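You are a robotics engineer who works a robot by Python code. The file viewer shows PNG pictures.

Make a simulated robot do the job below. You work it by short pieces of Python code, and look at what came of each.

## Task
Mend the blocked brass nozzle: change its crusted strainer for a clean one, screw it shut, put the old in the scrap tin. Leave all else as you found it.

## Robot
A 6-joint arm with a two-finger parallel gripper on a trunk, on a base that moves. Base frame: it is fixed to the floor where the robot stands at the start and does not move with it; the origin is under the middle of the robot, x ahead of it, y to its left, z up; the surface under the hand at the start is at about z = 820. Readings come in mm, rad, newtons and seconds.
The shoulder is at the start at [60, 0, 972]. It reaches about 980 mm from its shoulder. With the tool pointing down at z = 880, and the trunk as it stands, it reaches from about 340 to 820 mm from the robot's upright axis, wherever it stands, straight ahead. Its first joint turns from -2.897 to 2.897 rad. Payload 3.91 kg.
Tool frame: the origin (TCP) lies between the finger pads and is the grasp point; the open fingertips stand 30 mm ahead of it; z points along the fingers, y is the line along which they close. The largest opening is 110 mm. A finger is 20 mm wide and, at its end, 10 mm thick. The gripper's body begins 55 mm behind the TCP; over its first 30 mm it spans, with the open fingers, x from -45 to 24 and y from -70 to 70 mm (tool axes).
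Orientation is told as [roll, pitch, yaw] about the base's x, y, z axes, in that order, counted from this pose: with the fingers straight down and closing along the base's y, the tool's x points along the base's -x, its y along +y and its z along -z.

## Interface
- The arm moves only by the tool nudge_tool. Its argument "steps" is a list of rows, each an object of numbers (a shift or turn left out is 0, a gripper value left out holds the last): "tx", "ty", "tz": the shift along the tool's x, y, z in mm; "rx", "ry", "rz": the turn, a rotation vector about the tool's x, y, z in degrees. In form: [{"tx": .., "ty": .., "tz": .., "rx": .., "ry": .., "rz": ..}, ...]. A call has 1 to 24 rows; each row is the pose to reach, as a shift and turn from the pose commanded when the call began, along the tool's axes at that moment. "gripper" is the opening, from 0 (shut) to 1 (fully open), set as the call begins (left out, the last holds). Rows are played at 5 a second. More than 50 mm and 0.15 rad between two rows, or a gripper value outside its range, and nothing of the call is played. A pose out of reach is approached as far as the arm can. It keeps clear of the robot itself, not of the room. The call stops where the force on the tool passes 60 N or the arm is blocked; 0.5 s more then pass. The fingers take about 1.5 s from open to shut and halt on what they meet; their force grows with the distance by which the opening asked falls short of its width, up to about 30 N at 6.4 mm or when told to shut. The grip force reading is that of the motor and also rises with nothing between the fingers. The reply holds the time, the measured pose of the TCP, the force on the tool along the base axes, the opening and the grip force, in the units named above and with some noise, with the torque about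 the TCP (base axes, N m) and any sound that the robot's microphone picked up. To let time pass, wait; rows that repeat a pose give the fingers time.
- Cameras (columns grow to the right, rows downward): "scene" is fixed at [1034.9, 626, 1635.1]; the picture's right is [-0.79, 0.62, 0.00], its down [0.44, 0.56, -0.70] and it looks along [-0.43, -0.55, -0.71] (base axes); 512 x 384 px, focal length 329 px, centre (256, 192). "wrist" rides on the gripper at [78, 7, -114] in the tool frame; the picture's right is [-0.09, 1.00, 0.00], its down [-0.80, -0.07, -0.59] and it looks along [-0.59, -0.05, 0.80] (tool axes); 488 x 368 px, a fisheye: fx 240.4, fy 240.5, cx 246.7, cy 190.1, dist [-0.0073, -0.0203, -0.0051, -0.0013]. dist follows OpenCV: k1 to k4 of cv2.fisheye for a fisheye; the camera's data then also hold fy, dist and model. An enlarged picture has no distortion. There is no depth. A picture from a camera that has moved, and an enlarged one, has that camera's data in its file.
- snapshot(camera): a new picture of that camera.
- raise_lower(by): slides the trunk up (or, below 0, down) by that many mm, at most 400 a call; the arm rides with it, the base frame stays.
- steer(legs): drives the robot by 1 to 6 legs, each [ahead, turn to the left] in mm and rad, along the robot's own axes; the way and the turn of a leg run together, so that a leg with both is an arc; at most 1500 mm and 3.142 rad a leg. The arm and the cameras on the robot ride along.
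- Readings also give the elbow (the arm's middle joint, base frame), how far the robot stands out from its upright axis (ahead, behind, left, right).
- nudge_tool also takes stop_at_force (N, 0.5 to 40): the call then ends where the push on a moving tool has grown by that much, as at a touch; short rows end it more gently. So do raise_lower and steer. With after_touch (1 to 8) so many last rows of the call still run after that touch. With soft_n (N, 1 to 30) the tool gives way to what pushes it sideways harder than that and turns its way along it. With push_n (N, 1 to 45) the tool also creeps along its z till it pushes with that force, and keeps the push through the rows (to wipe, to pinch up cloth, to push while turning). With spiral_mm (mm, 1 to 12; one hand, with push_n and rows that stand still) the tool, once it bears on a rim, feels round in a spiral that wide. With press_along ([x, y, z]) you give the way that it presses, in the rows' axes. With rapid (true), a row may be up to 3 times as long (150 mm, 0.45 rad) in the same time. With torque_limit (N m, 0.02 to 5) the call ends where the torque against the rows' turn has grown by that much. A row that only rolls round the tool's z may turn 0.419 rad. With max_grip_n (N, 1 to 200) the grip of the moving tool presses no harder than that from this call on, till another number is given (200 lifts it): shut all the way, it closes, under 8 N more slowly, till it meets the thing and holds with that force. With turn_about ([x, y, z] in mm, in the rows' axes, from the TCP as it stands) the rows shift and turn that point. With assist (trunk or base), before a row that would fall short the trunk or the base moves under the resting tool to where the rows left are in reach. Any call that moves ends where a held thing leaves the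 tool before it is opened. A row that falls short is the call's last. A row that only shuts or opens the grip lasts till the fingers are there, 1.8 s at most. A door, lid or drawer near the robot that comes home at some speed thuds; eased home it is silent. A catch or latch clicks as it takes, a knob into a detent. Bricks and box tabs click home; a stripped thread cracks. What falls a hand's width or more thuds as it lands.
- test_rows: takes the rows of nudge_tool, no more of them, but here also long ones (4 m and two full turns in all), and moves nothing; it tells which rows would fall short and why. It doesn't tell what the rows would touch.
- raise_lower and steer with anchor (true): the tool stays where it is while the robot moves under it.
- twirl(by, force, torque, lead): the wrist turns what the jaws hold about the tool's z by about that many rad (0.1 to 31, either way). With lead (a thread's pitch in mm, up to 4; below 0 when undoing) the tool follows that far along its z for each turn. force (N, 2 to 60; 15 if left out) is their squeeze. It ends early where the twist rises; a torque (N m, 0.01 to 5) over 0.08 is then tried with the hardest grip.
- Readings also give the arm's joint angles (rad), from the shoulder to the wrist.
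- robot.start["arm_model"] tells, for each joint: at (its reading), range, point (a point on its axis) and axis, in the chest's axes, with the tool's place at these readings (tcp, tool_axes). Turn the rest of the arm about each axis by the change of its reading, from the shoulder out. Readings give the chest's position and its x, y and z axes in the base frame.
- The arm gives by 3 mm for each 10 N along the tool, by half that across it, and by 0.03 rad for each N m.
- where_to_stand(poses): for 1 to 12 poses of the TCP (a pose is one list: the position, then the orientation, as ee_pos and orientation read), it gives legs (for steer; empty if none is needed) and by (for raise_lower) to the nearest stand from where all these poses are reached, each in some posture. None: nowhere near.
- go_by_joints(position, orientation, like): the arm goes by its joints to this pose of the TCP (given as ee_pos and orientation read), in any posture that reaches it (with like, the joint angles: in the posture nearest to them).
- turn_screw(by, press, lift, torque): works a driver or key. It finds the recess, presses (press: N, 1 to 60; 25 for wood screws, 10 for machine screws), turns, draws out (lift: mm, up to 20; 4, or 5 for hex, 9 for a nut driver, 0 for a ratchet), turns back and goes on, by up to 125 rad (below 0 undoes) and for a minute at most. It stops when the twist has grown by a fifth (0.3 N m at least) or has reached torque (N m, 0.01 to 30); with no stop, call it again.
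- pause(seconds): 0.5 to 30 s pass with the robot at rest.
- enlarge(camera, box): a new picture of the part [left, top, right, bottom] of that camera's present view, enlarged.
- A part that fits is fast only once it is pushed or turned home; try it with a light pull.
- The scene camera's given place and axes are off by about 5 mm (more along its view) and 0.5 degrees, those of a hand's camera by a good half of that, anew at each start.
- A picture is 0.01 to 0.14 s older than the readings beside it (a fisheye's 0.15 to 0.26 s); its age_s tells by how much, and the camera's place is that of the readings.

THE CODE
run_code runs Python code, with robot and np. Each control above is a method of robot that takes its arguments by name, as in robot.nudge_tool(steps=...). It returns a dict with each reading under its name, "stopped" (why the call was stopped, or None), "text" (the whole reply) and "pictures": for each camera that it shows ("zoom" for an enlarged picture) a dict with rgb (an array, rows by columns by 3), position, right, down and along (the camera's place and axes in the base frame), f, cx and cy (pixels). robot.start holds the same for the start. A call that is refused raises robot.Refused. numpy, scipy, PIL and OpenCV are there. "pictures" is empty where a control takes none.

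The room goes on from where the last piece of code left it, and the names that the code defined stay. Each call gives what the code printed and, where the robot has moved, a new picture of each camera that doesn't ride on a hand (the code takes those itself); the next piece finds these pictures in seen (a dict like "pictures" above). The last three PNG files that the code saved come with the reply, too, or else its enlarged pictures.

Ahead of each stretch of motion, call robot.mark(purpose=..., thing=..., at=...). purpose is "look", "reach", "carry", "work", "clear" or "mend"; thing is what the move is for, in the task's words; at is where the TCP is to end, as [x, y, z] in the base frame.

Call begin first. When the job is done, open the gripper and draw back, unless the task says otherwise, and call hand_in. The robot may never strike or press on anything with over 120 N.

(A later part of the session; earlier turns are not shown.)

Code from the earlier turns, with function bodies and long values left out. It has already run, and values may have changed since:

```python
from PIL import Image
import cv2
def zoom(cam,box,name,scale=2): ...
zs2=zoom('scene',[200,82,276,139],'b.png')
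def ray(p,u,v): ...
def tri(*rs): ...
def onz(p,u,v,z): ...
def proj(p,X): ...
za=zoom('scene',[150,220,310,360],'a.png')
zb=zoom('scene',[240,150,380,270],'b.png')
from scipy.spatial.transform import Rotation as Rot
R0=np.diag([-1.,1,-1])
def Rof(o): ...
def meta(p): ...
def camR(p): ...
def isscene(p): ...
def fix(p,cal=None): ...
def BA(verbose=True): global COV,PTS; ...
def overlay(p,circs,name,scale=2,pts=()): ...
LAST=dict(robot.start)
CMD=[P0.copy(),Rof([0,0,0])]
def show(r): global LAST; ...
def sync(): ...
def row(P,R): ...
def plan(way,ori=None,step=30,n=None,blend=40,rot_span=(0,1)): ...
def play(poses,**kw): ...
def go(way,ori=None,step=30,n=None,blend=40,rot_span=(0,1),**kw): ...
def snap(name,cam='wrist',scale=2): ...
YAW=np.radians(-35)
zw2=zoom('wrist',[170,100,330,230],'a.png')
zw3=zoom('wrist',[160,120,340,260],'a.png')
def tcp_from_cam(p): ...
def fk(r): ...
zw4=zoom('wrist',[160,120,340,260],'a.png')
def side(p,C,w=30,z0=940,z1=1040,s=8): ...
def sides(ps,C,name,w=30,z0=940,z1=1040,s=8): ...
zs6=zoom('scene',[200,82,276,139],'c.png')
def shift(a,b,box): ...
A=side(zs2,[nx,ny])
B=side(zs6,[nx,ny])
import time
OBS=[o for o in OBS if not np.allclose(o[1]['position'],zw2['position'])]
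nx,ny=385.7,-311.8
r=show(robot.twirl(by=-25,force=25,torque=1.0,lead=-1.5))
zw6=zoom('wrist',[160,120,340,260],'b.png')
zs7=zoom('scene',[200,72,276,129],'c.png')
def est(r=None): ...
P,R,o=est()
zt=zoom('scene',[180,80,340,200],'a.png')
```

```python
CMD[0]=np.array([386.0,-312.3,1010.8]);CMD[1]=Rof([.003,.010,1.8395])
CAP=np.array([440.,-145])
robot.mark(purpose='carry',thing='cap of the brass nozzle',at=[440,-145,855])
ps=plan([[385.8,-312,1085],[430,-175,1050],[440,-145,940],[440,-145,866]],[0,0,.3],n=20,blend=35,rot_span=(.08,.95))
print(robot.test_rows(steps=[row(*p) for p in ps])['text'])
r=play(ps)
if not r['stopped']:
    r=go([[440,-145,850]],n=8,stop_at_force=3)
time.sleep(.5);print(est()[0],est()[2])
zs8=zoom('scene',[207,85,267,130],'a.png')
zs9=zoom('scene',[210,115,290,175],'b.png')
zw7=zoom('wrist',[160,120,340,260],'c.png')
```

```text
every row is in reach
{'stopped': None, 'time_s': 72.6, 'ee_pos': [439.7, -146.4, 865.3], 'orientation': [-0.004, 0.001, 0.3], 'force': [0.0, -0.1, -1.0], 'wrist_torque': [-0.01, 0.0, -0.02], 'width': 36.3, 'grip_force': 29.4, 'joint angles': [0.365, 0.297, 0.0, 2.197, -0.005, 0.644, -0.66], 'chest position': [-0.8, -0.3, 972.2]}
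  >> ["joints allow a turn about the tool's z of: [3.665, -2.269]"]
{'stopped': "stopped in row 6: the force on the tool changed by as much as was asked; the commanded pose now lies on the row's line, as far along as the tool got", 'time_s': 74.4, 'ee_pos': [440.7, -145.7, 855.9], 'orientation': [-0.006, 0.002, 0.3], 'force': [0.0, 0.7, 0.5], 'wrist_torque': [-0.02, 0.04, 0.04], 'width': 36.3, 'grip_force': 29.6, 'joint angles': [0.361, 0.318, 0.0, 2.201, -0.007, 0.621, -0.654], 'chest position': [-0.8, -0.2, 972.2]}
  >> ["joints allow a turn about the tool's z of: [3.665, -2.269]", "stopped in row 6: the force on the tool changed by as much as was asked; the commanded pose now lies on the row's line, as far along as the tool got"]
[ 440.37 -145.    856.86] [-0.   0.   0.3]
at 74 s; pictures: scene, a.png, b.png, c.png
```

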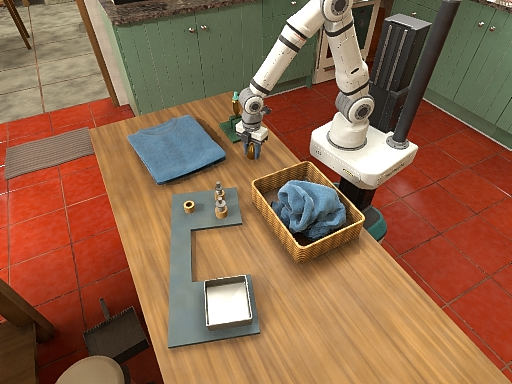

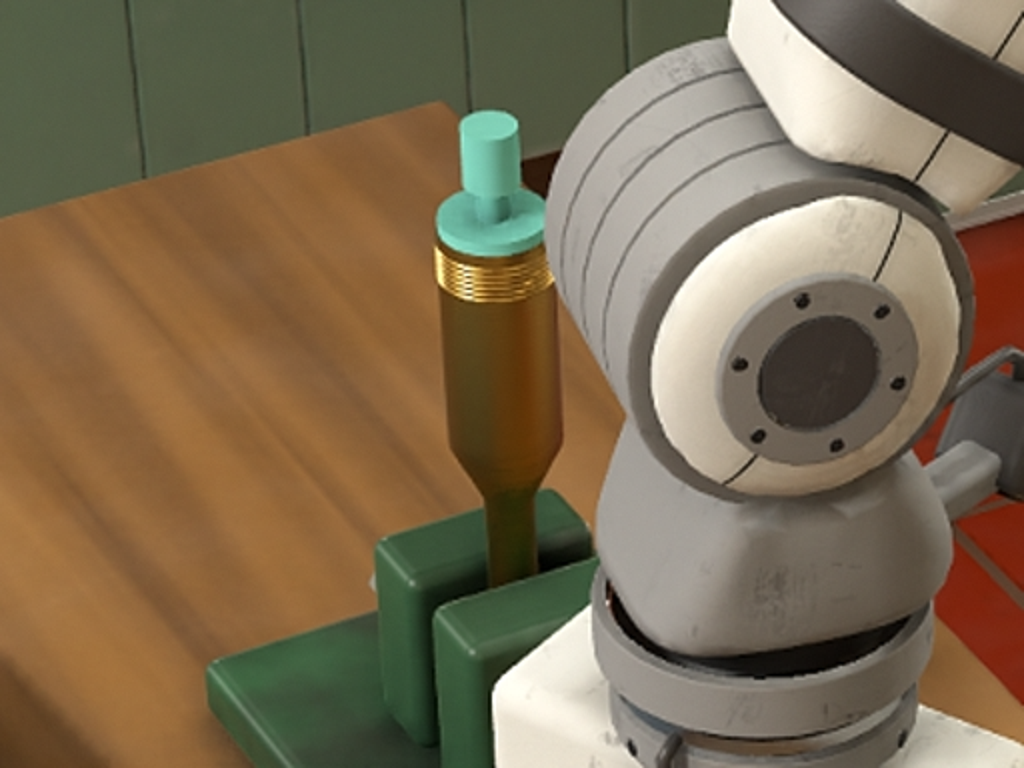

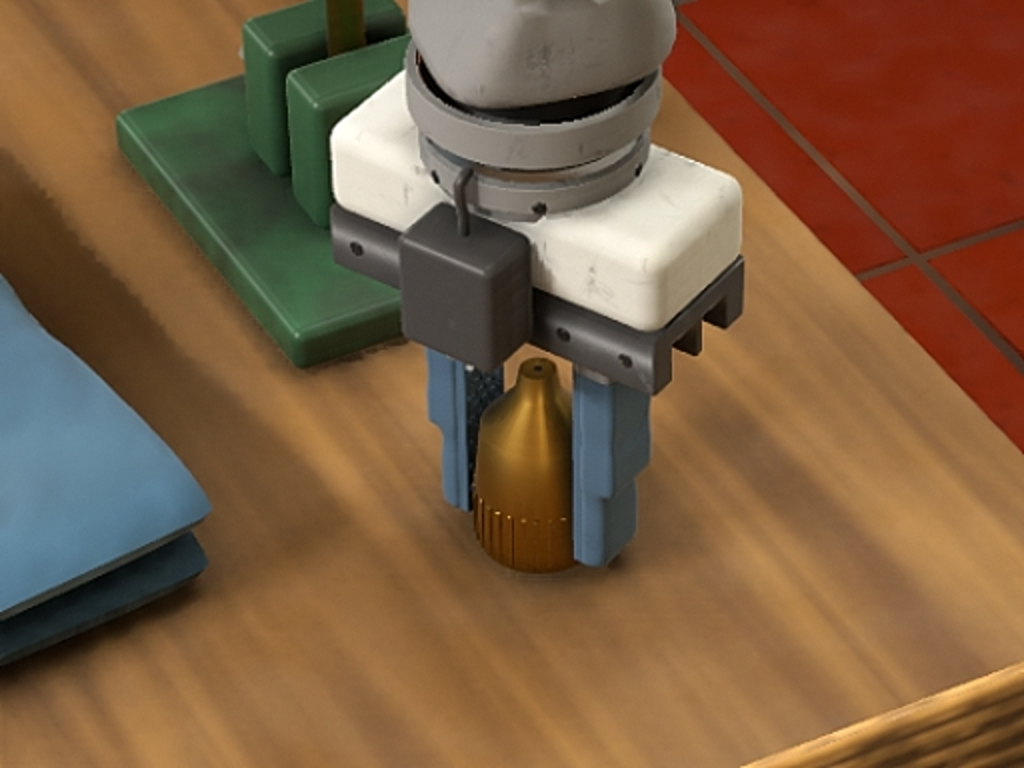

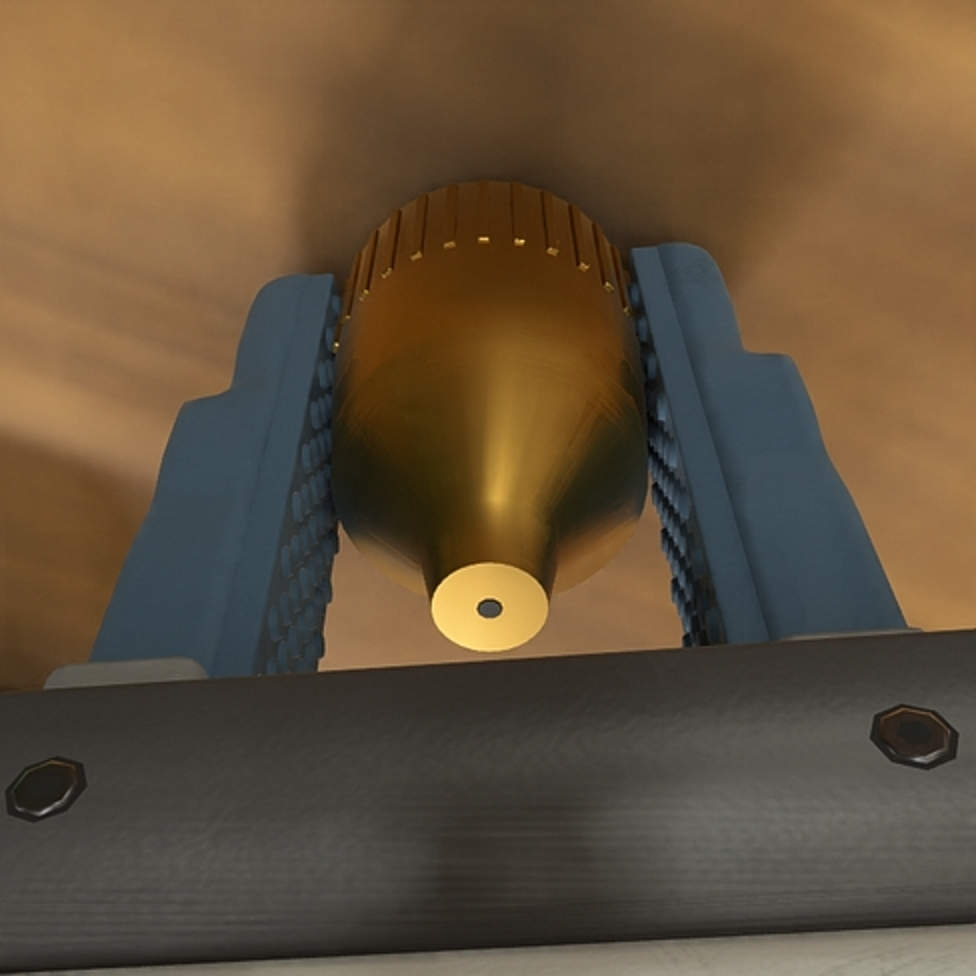

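```python
CAPPOSE=(np.array([440.4,-145.3,856.4]),.3)
print(tcp_from_cam(zw7))
sides([zs8],[nx,ny],'a.png',w=25,z0=920,z1=1020)
zq=zoom('scene',[200,178,240,208],'b.png')
zq2=zoom('scene',[200,194,240,224],'c.png')
sides([zq],[663.6,-33.3],'t1.png',w=25,z0=820,z1=920)
sides([zq2],[698.6,27.9],'t2.png',w=25,z0=820,z1=920)
Image.fromarray(np.hstack([np.array(Image.open(n)) for n in('a.png','t1.png','t2.png')])).save('a.png')
Image.open('b.png').save('b2.png')
Image.fromarray(seen['scene']['rgb']).resize((1536,1152),Image.BICUBIC).save('c2.png')
```

```text
(array([ 439.95, -144.27,  855.95]), array([ -5.43,  -1.45, 301.4 ]))
at 74 s; pictures: a.png, b2.png, c2.png
```

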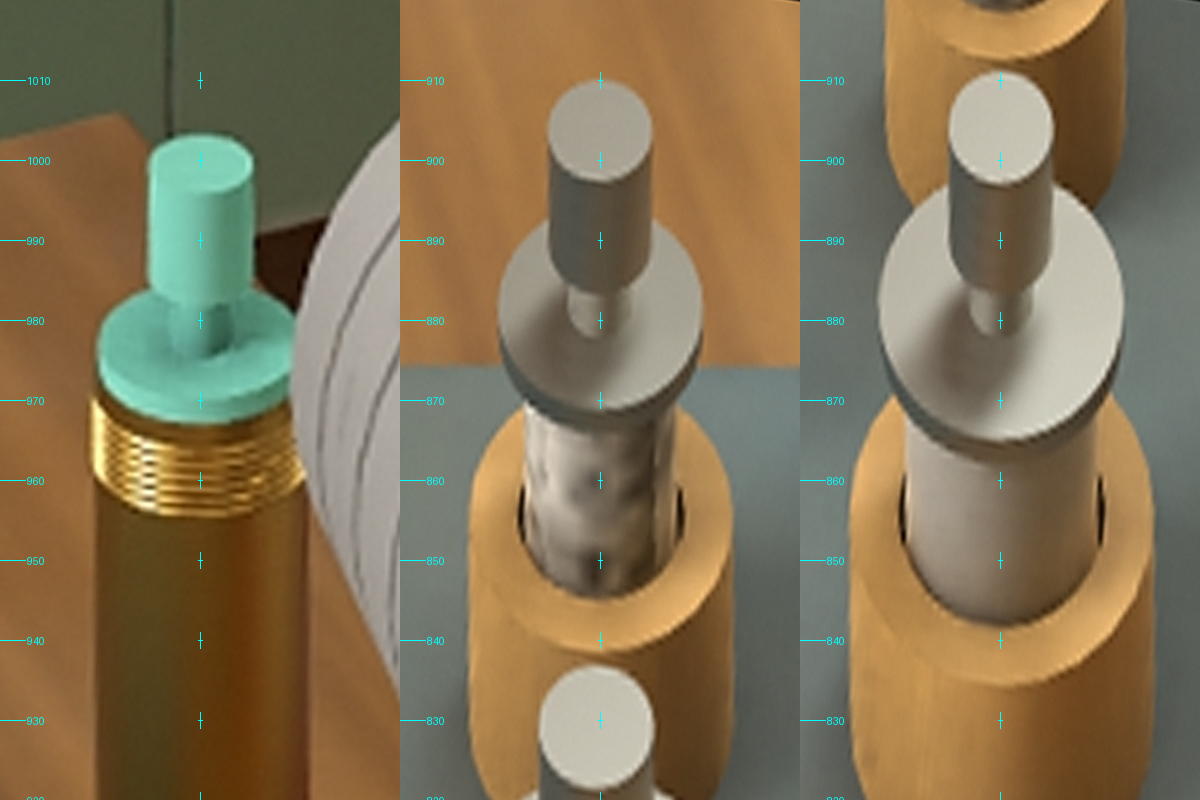

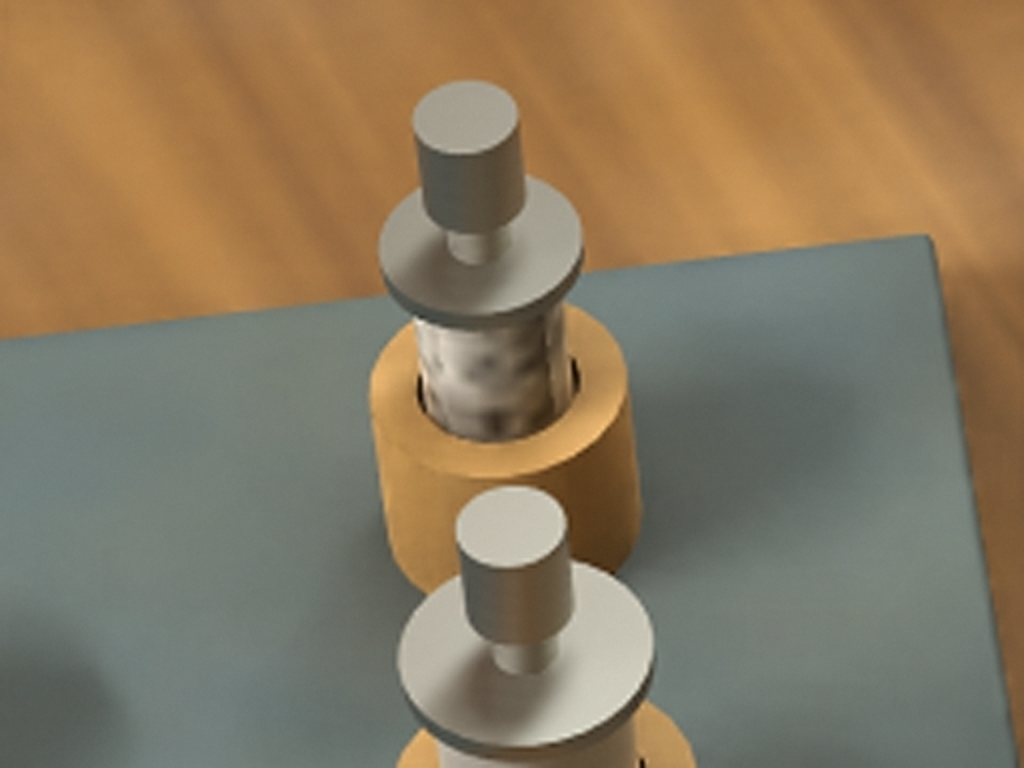

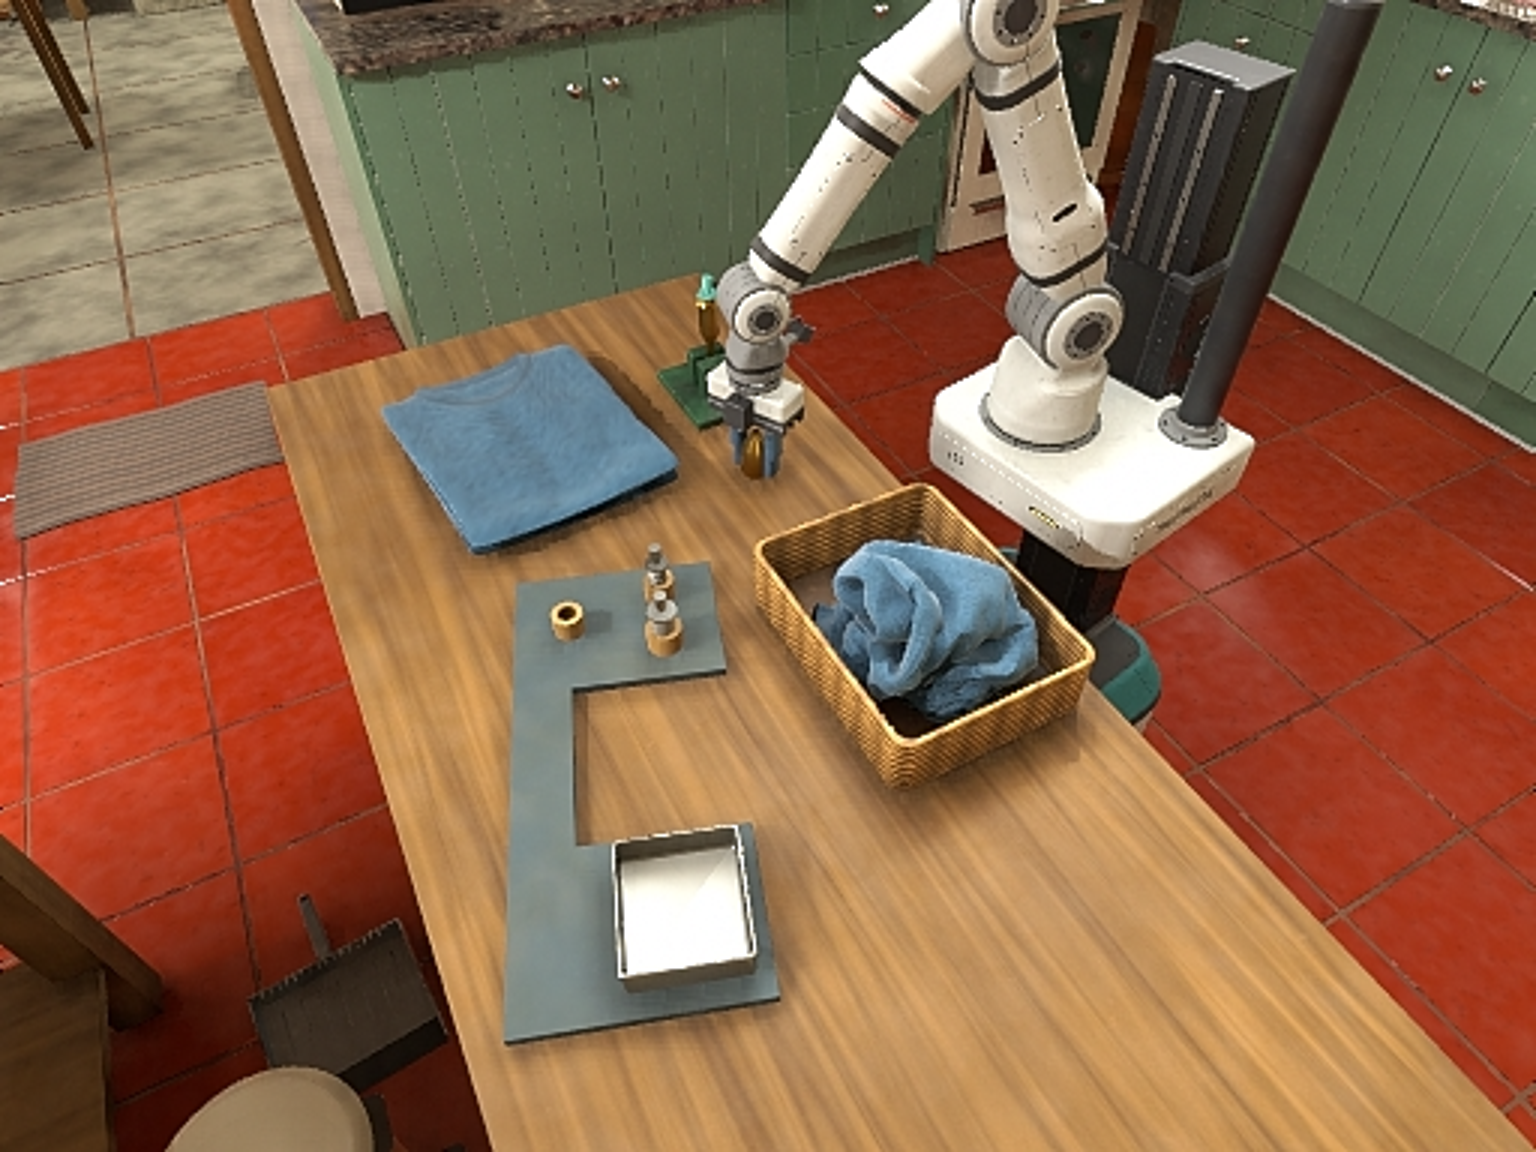

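```python
fa_=fix(za);fb_=fix(zb)
print('tin rim',[onz(fa_,u/2,v/2,860) for u,v in[(372,333),(597,303),(634,541),(384,580)]],'foot',[onz(fa_,u/2,v/2,830) for u,v in[(394,612),(632,575),(385,368),(595,340)]])
print('basket',[onz(fb_,u/2,v/2,910) for u,v in[(145,205),(490,75),(858,440),(462,628)]],onz(fb_,450/2,725/2,820))
CMD[0]=CAPPOSE[0].copy();CMD[1]=Rof([-.004,.001,.3])
robot.mark(purpose='clear',thing='cap of the brass nozzle',at=[440,-145,930])
ps=[(CMD[0].copy(),CMD[1].copy())]*3+plan([[440.4,-145.3,930]],n=4)
r=play(ps,gripper=.5)
robot.mark(purpose='reach',thing='crusted strainer',at=[nx,ny,1013])
r=go([[432,-170,1062],[nx,ny,1078],[nx,ny,1013]],[0,0,YAW],n=14,blend=45,rot_span=(0,.85),gripper=.3)
time.sleep(.5);print(est()[0],est()[2]*1000)
zs10=zoom('scene',[200,72,276,129],'c.png')
sides([zs8,zs10],[nx,ny],'a.png')
zw8=zoom('wrist',[195,125,305,215],'b.png');print(tcp_from_cam(zw8))
zs11=zoom('scene',[220,130,280,175],'c.png')
```

```text
tin rim [array([873.84, 207.61, 860.  ]), array([781.16, 261.66, 860.  ]), array([838.77, 363.57, 860.  ]), array([932.77, 309.89, 860.  ])] foot [array([933.03, 312.25, 830.  ]), array([841.38, 364.89, 830.  ]), array([872.8, 211.2, 830. ]), array([784.4, 263. , 830. ])]
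basket [array([580.69,  38.52, 910.  ]), array([379.32,  75.28, 910.  ]), array([427.02, 353.42, 910.  ]), array([633.19, 315.2 , 910.  ])] [623.48 310.2  820.  ]
{'stopped': None, 'time_s': 76.7, 'ee_pos': [440.3, -142.4, 929.0], 'orientation': [-0.006, 0.002, 0.3], 'force': [0.9, 0.3, -0.7], 'wrist_torque': [0.04, 0.0, 0.02], 'width': 55.4, 'grip_force': 0.1, 'joint angles': [0.358, 0.18, 0.0, 2.138, -0.007, 0.822, -0.653], 'chest position': [-0.7, -0.3, 972.2]}
  >> ["joints allow a turn about the tool's z of: [3.665, -2.269]"]
{'stopped': None, 'time_s': 80.0, 'ee_pos': [386.1, -310.3, 1012.9], 'orientation': [0.005, 0.003, -0.607], 'force': [0.1, -0.4, 0.3], 'wrist_torque': [0.0, -0.01, 0.03], 'width': 33.3, 'grip_force': 0.0, 'joint angles': [0.764, 0.176, 0.0, 1.887, 0.005, 1.084, -0.159], 'chest position': [-0.9, -0.2, 972.2]}
  >> ["joints allow a turn about the tool's z of: [3.142, -2.793]"]
[ 384.73 -310.92 1013.04] [   5.09    4.69 -607.32]
(array([ 384.22, -310.44, 1013.71]), array([   4.21,    2.13, -607.06]))
at 80 s; pictures: scene, a.png, b.png, c.png
```

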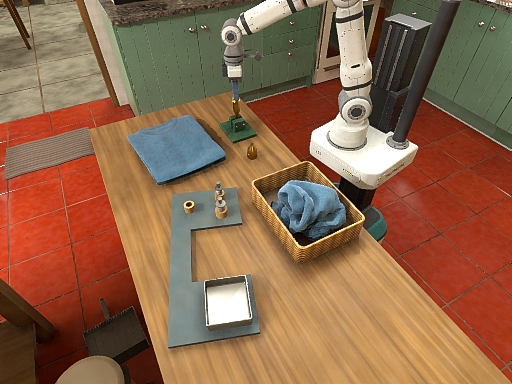

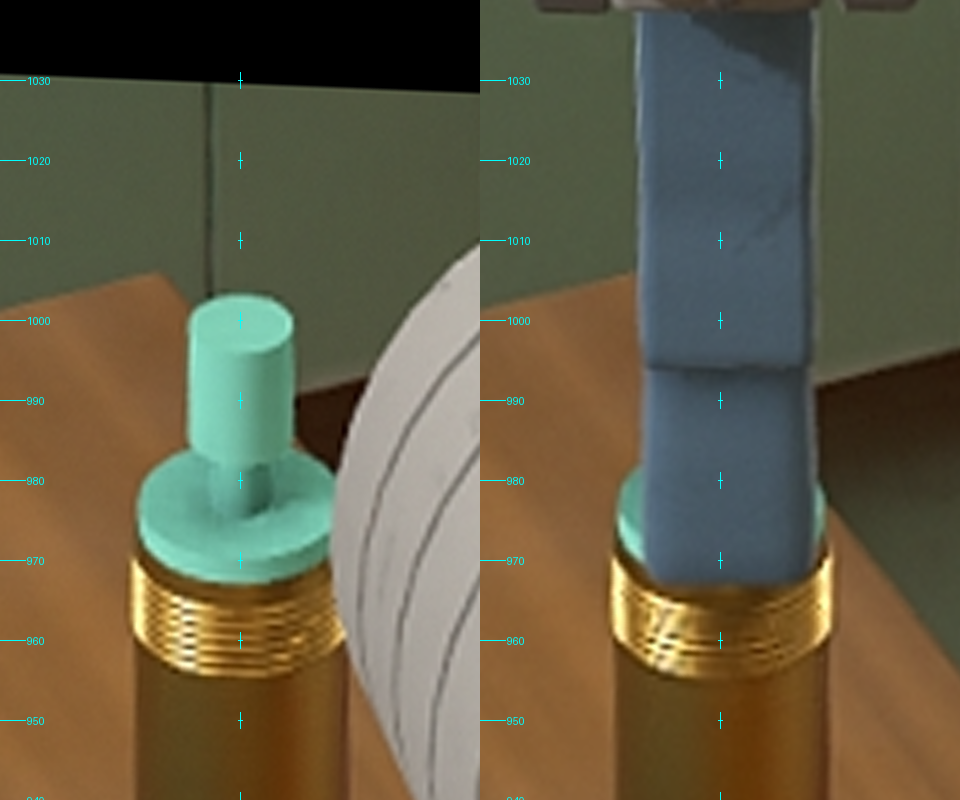

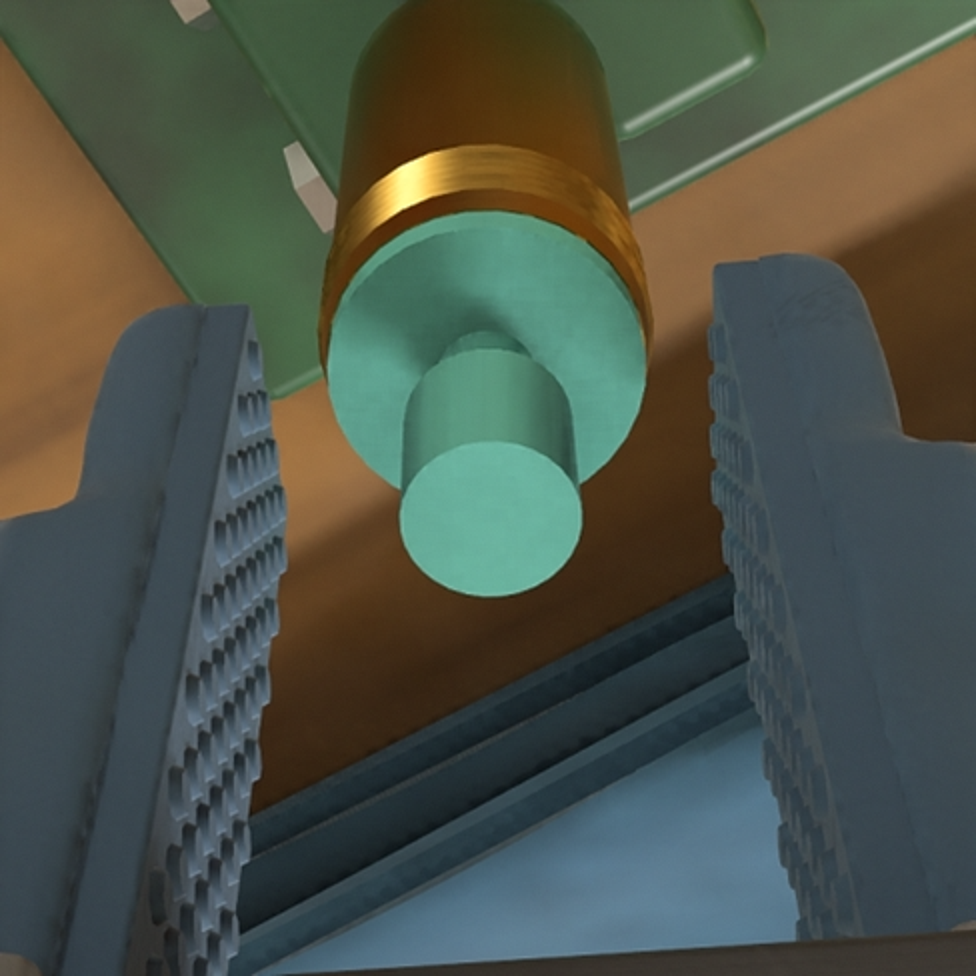

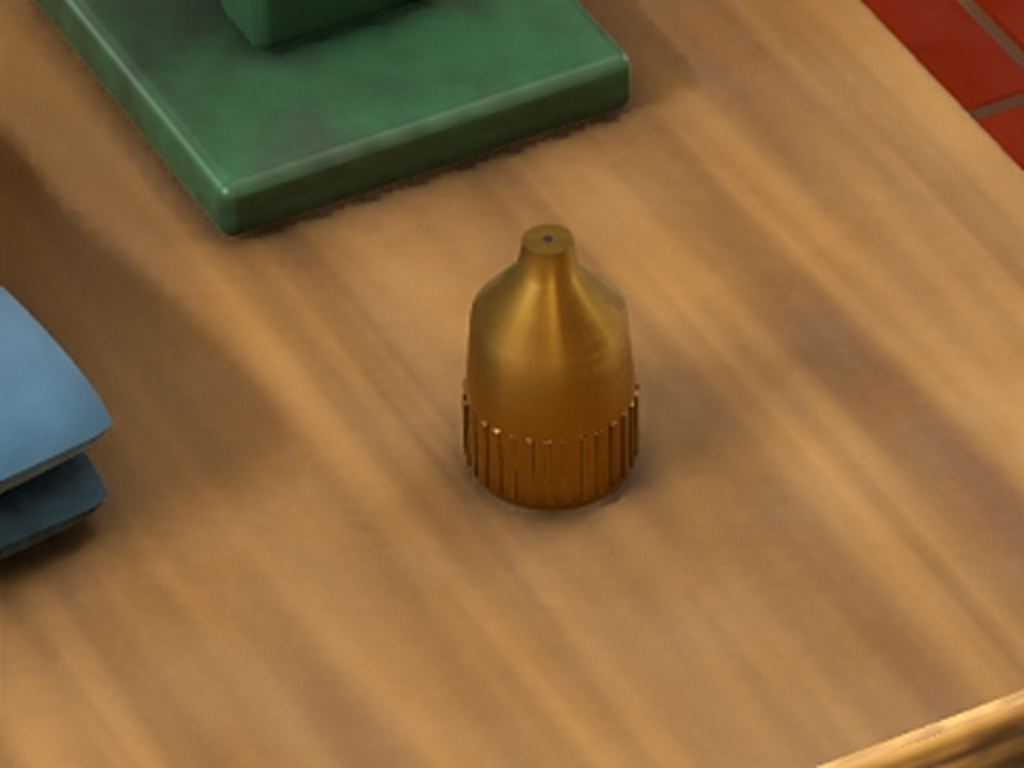

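```python
robot.mark(purpose='work',thing='crusted strainer',at=[nx,ny,1080])
CMD[0]=np.array([384.9,-311.0,1013.1]);CMD[1]=Rof([.003,.003,YAW])
r=play([(np.array([nx,ny,1012.5]),Rof([0,0,YAW]))]*4,gripper=0)
r=go([[nx,ny,1080]],n=8,stop_at_force=20)
time.sleep(.5);print(est()[0],est()[2]*1000)
zs12=zoom('scene',[200,62,276,119],'c.png')
sides([zs12],[nx,ny],'a.png',z0=950,z1=1070)
zw9=zoom('wrist',[195,95,305,205],'b.png');print(tcp_from_cam(zw9))
```

```text
{'stopped': None, 'time_s': 80.8, 'ee_pos': [387.1, -312.5, 1011.0], 'orientation': [0.0, 0.002, -0.609], 'force': [-0.1, 0.3, -0.2], 'wrist_torque': [0.01, 0.0, -0.02], 'width': 11.9, 'grip_force': 29.8, 'joint angles': [0.763, 0.176, 0.0, 1.887, -0.002, 1.077, -0.154], 'chest position': [-0.8, -0.4, 972.2]}
  >> ['mean force: [-0.16, 0.03, 0.32]', "joints allow a turn about the tool's z of: [3.142, -2.793]"]
{'stopped': None, 'time_s': 84.0, 'ee_pos': [386.6, -313.1, 1079.4], 'orientation': [0.0, 0.002, -0.609], 'force': [-0.1, -1.2, 0.0], 'wrist_torque': [0.0, 0.01, 0.04], 'width': 11.9, 'grip_force': 30.1, 'joint angles': [0.763, 0.127, 0.0, 1.759, 0.0, 1.255, -0.154], 'chest position': [-0.8, -0.2, 972.2]}
  >> ["joints allow a turn about the tool's z of: [3.142, -2.793]"]
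[ 385.74 -312.42 1080.54] [  -0.18   -0.4  -608.99]
(array([ 385.52, -310.78, 1080.53]), array([   0.1 ,   -2.98, -607.38]))
at 84 s; pictures: scene, c.png, a.png, b.png
```

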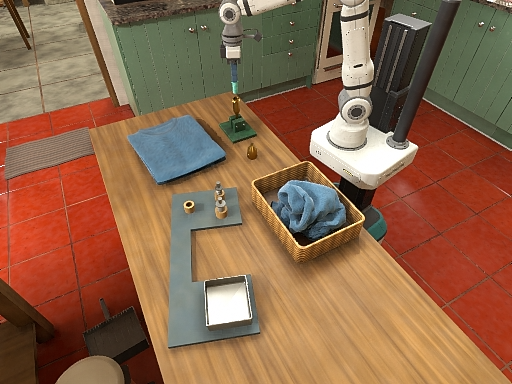

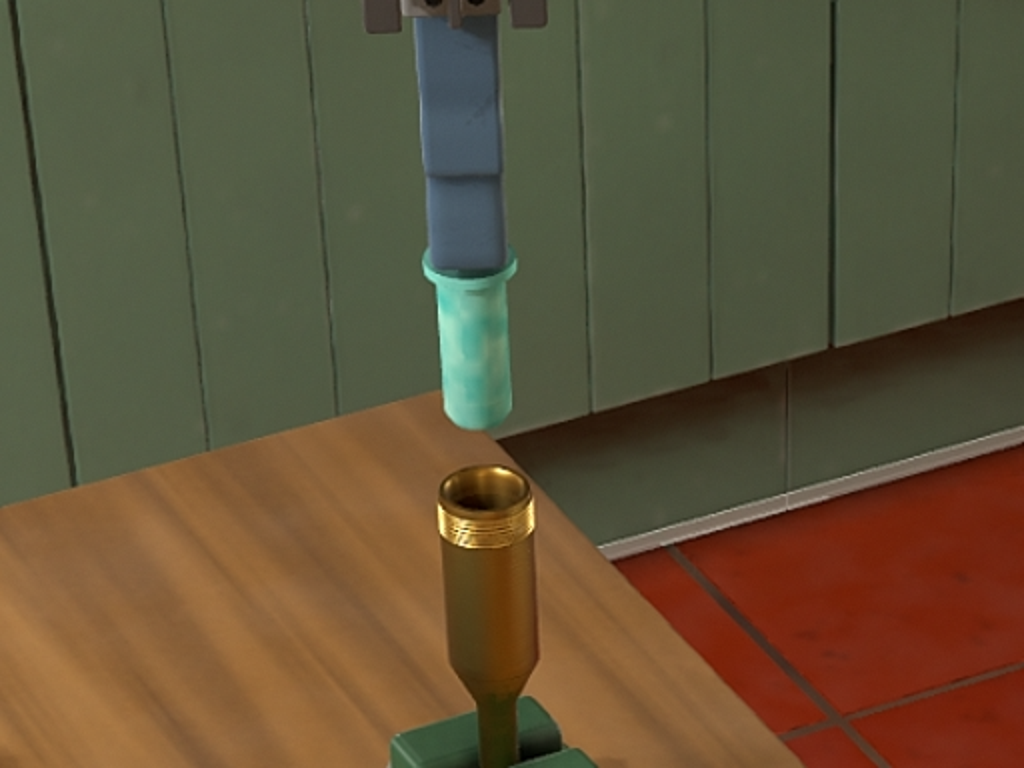

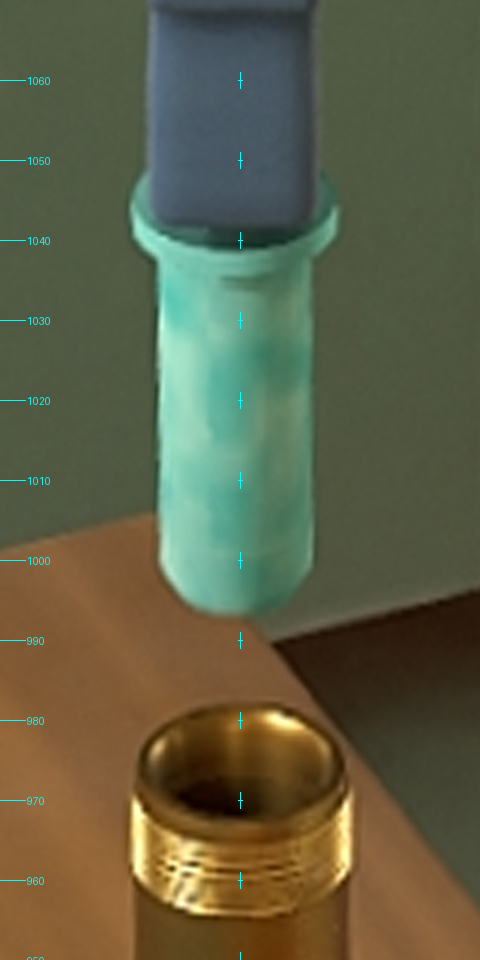

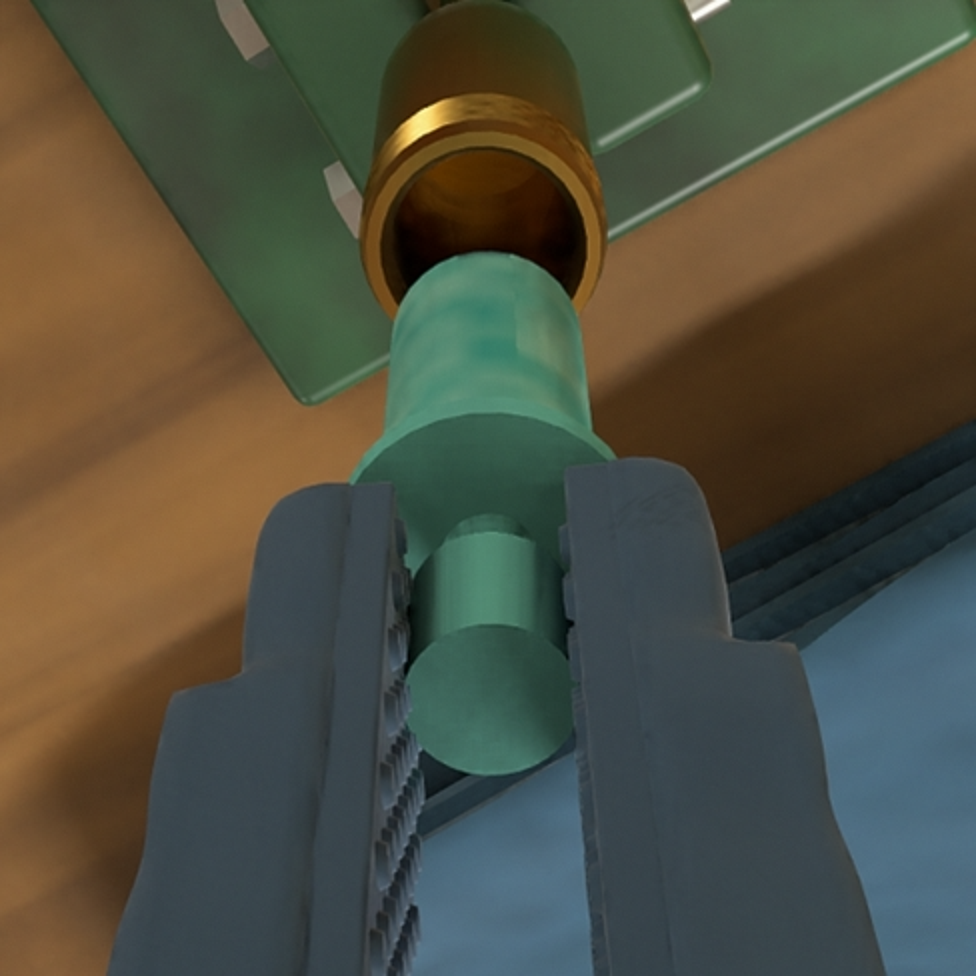

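```python
TIN=np.array([830.7,276,901.6]);OT=[0,-0.70,0.344]
robot.mark(purpose='carry',thing='crusted strainer',at=TIN.tolist())
ps=plan([[640,-90,1075],[815,255,1000],TIN+[0,0,12]],OT,n=22,blend=120,rot_span=(0,.95))
t=robot.test_rows(steps=[row(*p) for p in ps])['text'];print(t)
if t.startswith('every'):
    r=play(ps)
    if not r['stopped']:
        r=go([TIN-[0,0,6]],n=8,stop_at_force=2)
    time.sleep(.5);print(est()[0],est()[2]*1000)
    zs13=zoom('scene',[165,235,295,333],'a.png')
    zw10=snap('b.png')
```

```text
every row is in reach
{'stopped': None, 'time_s': 88.9, 'ee_pos': [831.5, 275.4, 913.1], 'orientation': [-0.007, -0.701, 0.35], 'force': [0.4, -0.4, -0.6], 'wrist_torque': [0.01, 0.02, 0.02], 'width': 11.9, 'grip_force': 29.8, 'joint angles': [-0.344, 0.892, 0.0, 1.119, -0.005, 0.429, 0.0], 'chest position': [-0.7, -0.3, 972.2]}
  >> ["joints allow a turn about the tool's z of: [2.967, -2.967]"]
{'stopped': "stopped in row 6: the force on the tool changed by as much as was asked; the commanded pose now lies on the row's line, as far along as the tool got", 'time_s': 90.5, 'ee_pos': [831.6, 274.9, 902.8], 'orientation': [-0.007, -0.703, 0.35], 'force': [0.4, -0.3, 1.8], 'wrist_torque': [0.01, -0.1, -0.03], 'width': 11.9, 'grip_force': 29.9, 'joint angles': [-0.344, 0.904, 0.0, 1.124, -0.009, 0.41, 0.003], 'chest position': [-0.8, -0.2, 972.2]}
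  >> ["joints allow a turn about the tool's z of: [2.967, -2.967]", "stopped in row 6: the force on the tool changed by as much as was asked; the commanded pose now lies on the row's line, as far along as the tool got"]
[830.45 275.34 904.26] [  -8.05 -703.39  350.95]
at 91 s; pictures: scene, a.png, b.png
```

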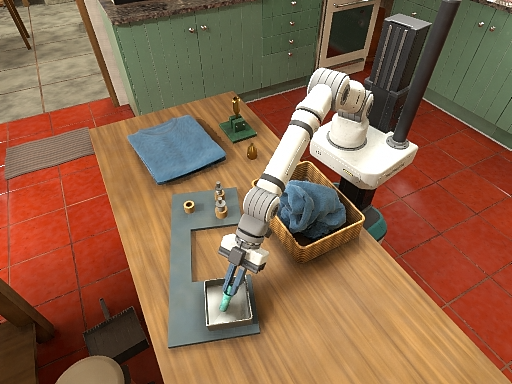

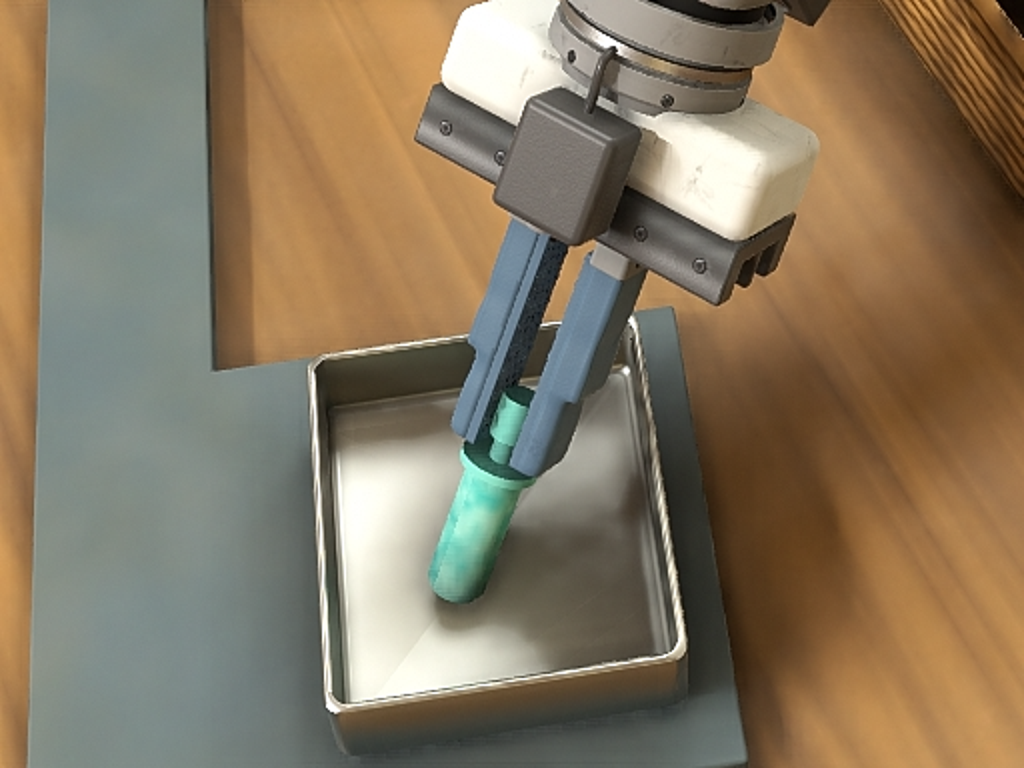

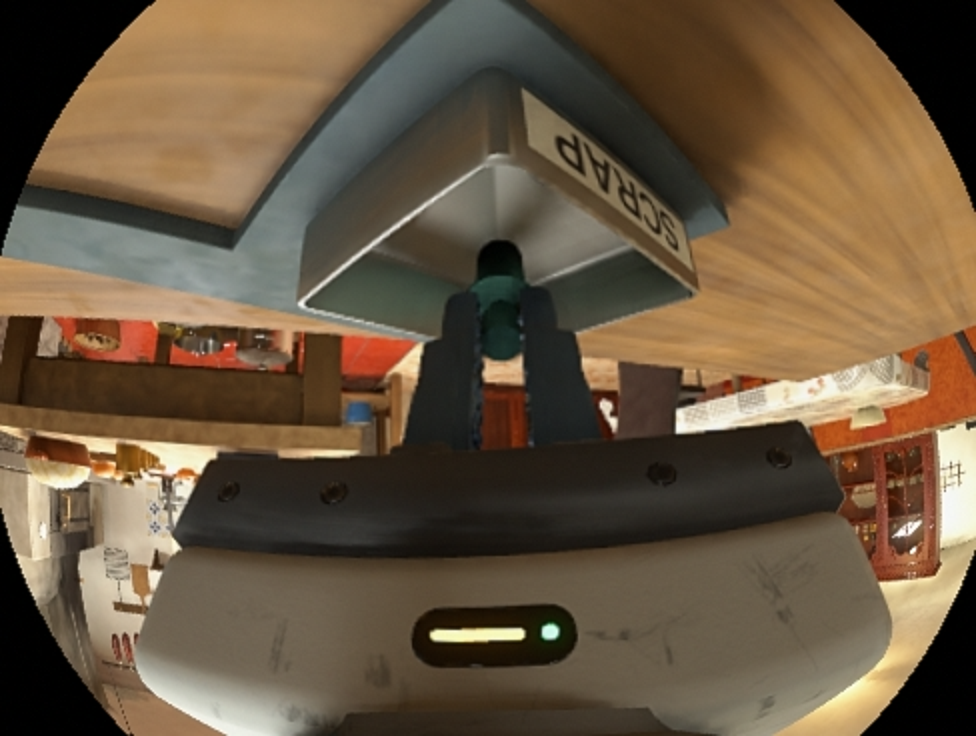

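```python
CMD[0]=np.array([830.7,276,903.3]);CMD[1]=Rof(OT)
robot.mark(purpose='clear',thing='crusted strainer',at=[812,269,945])
ps=[(CMD[0].copy(),CMD[1].copy())]*4+plan([[812,269,945]],n=3)
r=play(ps,gripper=.33)
SP=np.array([663.6,-33.3])
robot.mark(purpose='reach',thing='clean strainer',at=[663.6,-33.3,916.5])
r=go([[770,220,1000],[668,-22,1000],[SP[0],SP[1],948]],[0,0,YAW],n=14,blend=50,rot_span=(0,.9))
time.sleep(.6);print(est()[0],est()[2]*1000)
zs14=zoom('scene',[185,160,255,212],'c.png')
sides([zs14],SP,'a.png',z0=840,z1=960)
zw11=zoom('wrist',[180,95,340,215],'b.png');print(tcp_from_cam(zw11))
overlay(zw11,[(SP[0],SP[1],903.5,6.5),(SP[0],SP[1],881.5,12.7),(SP[0],SP[1],855.5,16.5),(698.6,27.9,904,6.5)],'b.png')
```

```text
{'stopped': None, 'time_s': 92.8, 'ee_pos': [813.1, 268.6, 945.4], 'orientation': [-0.007, -0.703, 0.35], 'force': [-0.3, 0.1, 0.3], 'wrist_torque': [0.06, 0.0, 0.01], 'width': 36.6, 'grip_force': 0.1, 'joint angles': [-0.342, 0.806, 0.0, 1.196, -0.005, 0.436, 0.0], 'chest position': [-0.6, -0.2, 972.2]}
  >> ["joints allow a turn about the tool's z of: [2.967, -2.967]"]
{'stopped': None, 'time_s': 96.1, 'ee_pos': [665.3, -31.5, 945.8], 'orientation': [0.001, -0.004, -0.609], 'force': [-0.6, 0.5, -0.2], 'wrist_torque': [-0.02, -0.01, -0.01], 'width': 36.6, 'grip_force': 0.0, 'joint angles': [0.052, 0.599, 0.0, 1.431, 0.0, 1.11, 0.557], 'chest position': [-0.7, -0.2, 972.2]}
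  >> ["joints allow a turn about the tool's z of: [2.443, -3.491]"]
[663.97 -31.67 946.18] [   0.55   -1.19 -608.98]
(array([663.51, -30.84, 944.35]), array([   1.17,   -3.35, -609.72]))
at 96 s; pictures: scene, c.png, a.png, b.png
```

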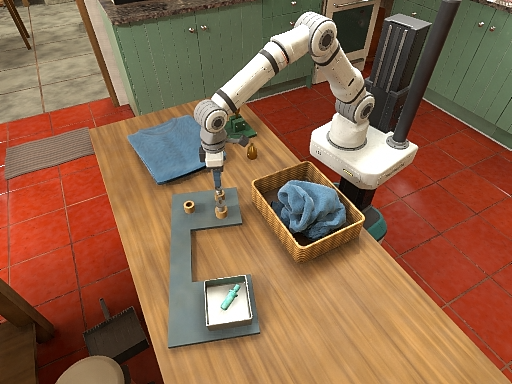

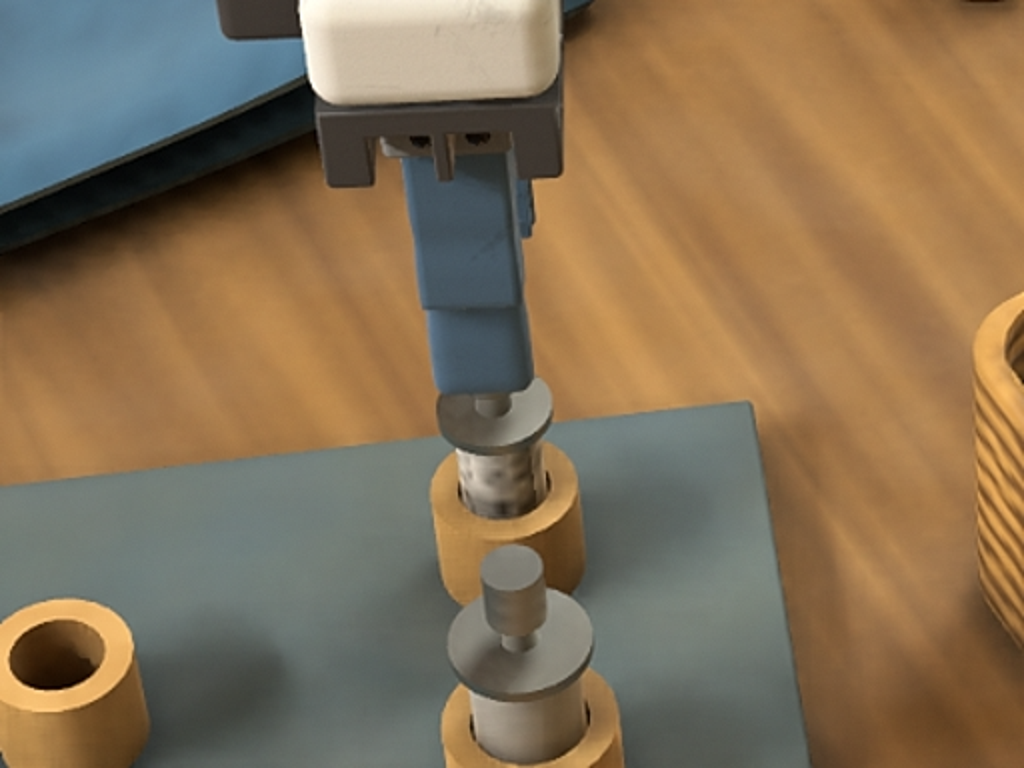

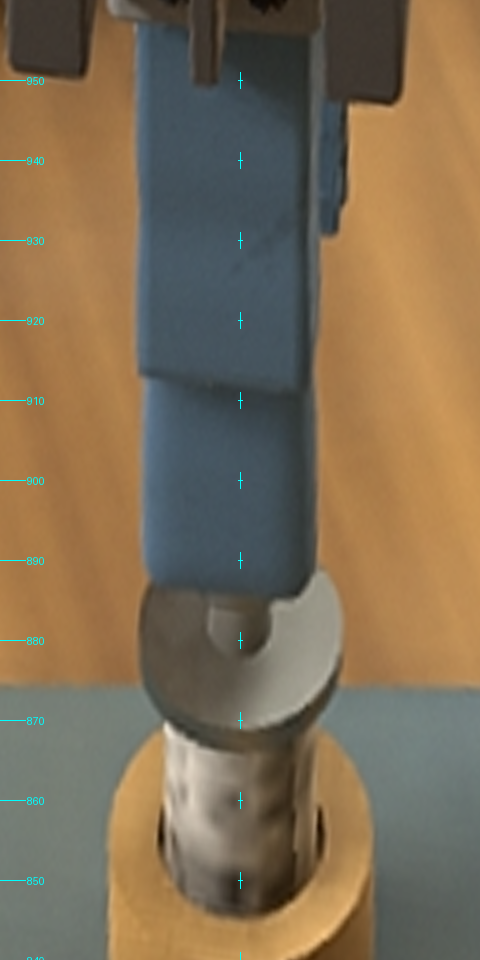

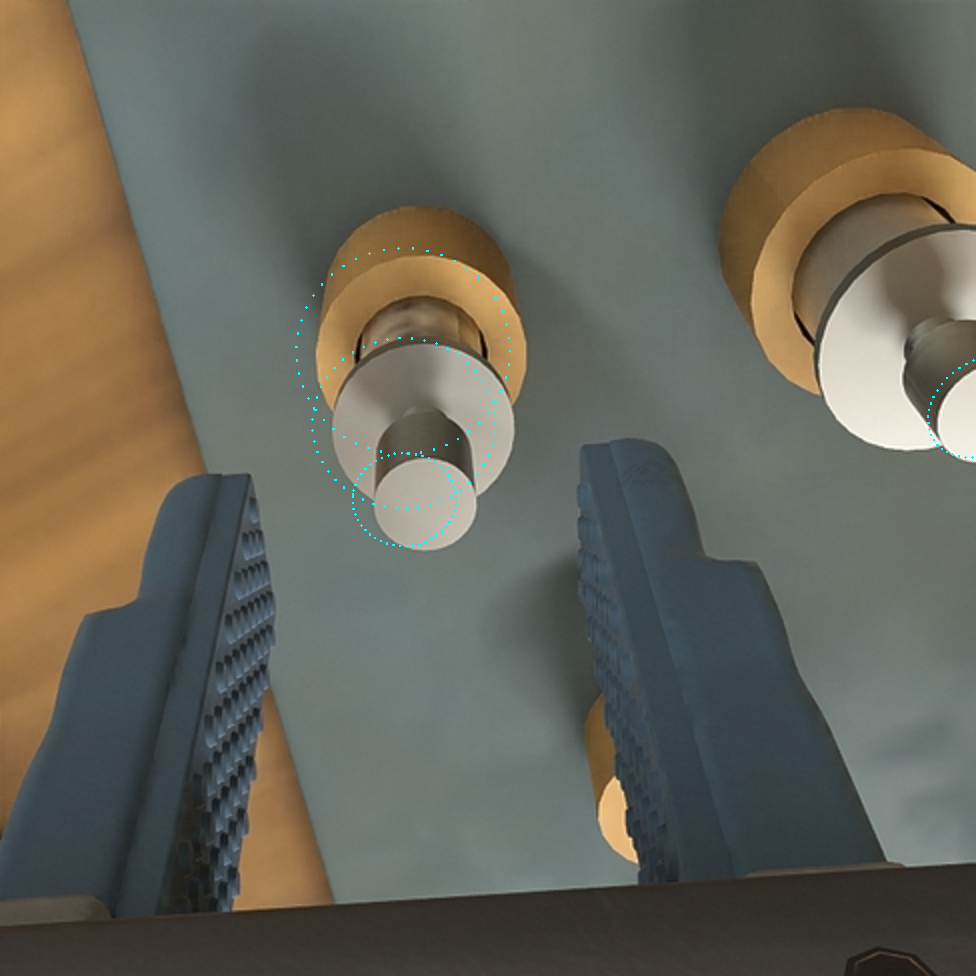

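```python
X,e=tri(ray(fix(zw11),425.5/2,503/2),ray(fix(zq),466/2,117/2));print(X,e)
Pc=tcp_from_cam(zw11)[0]
print('knob in tool',Rof([0,0,YAW]).T@(X-Pc))
X8=onz(fix(zw8),491/2,519/2,999.5);print(X8,Rof([0,0,YAW]).T@(X8-tcp_from_cam(zw8)[0]))
zw12=zoom('wrist',[220,105,290,175],'b.png')
```

```text
[664.62 -30.88 906.04] [0.24285393088702717, 0.24285393088693058]
knob in tool [-0.93  0.6  38.31]
[ 385.08 -311.27  999.5 ] [-1.18 -0.19 14.21]
at 96 s; pictures: b.png
```

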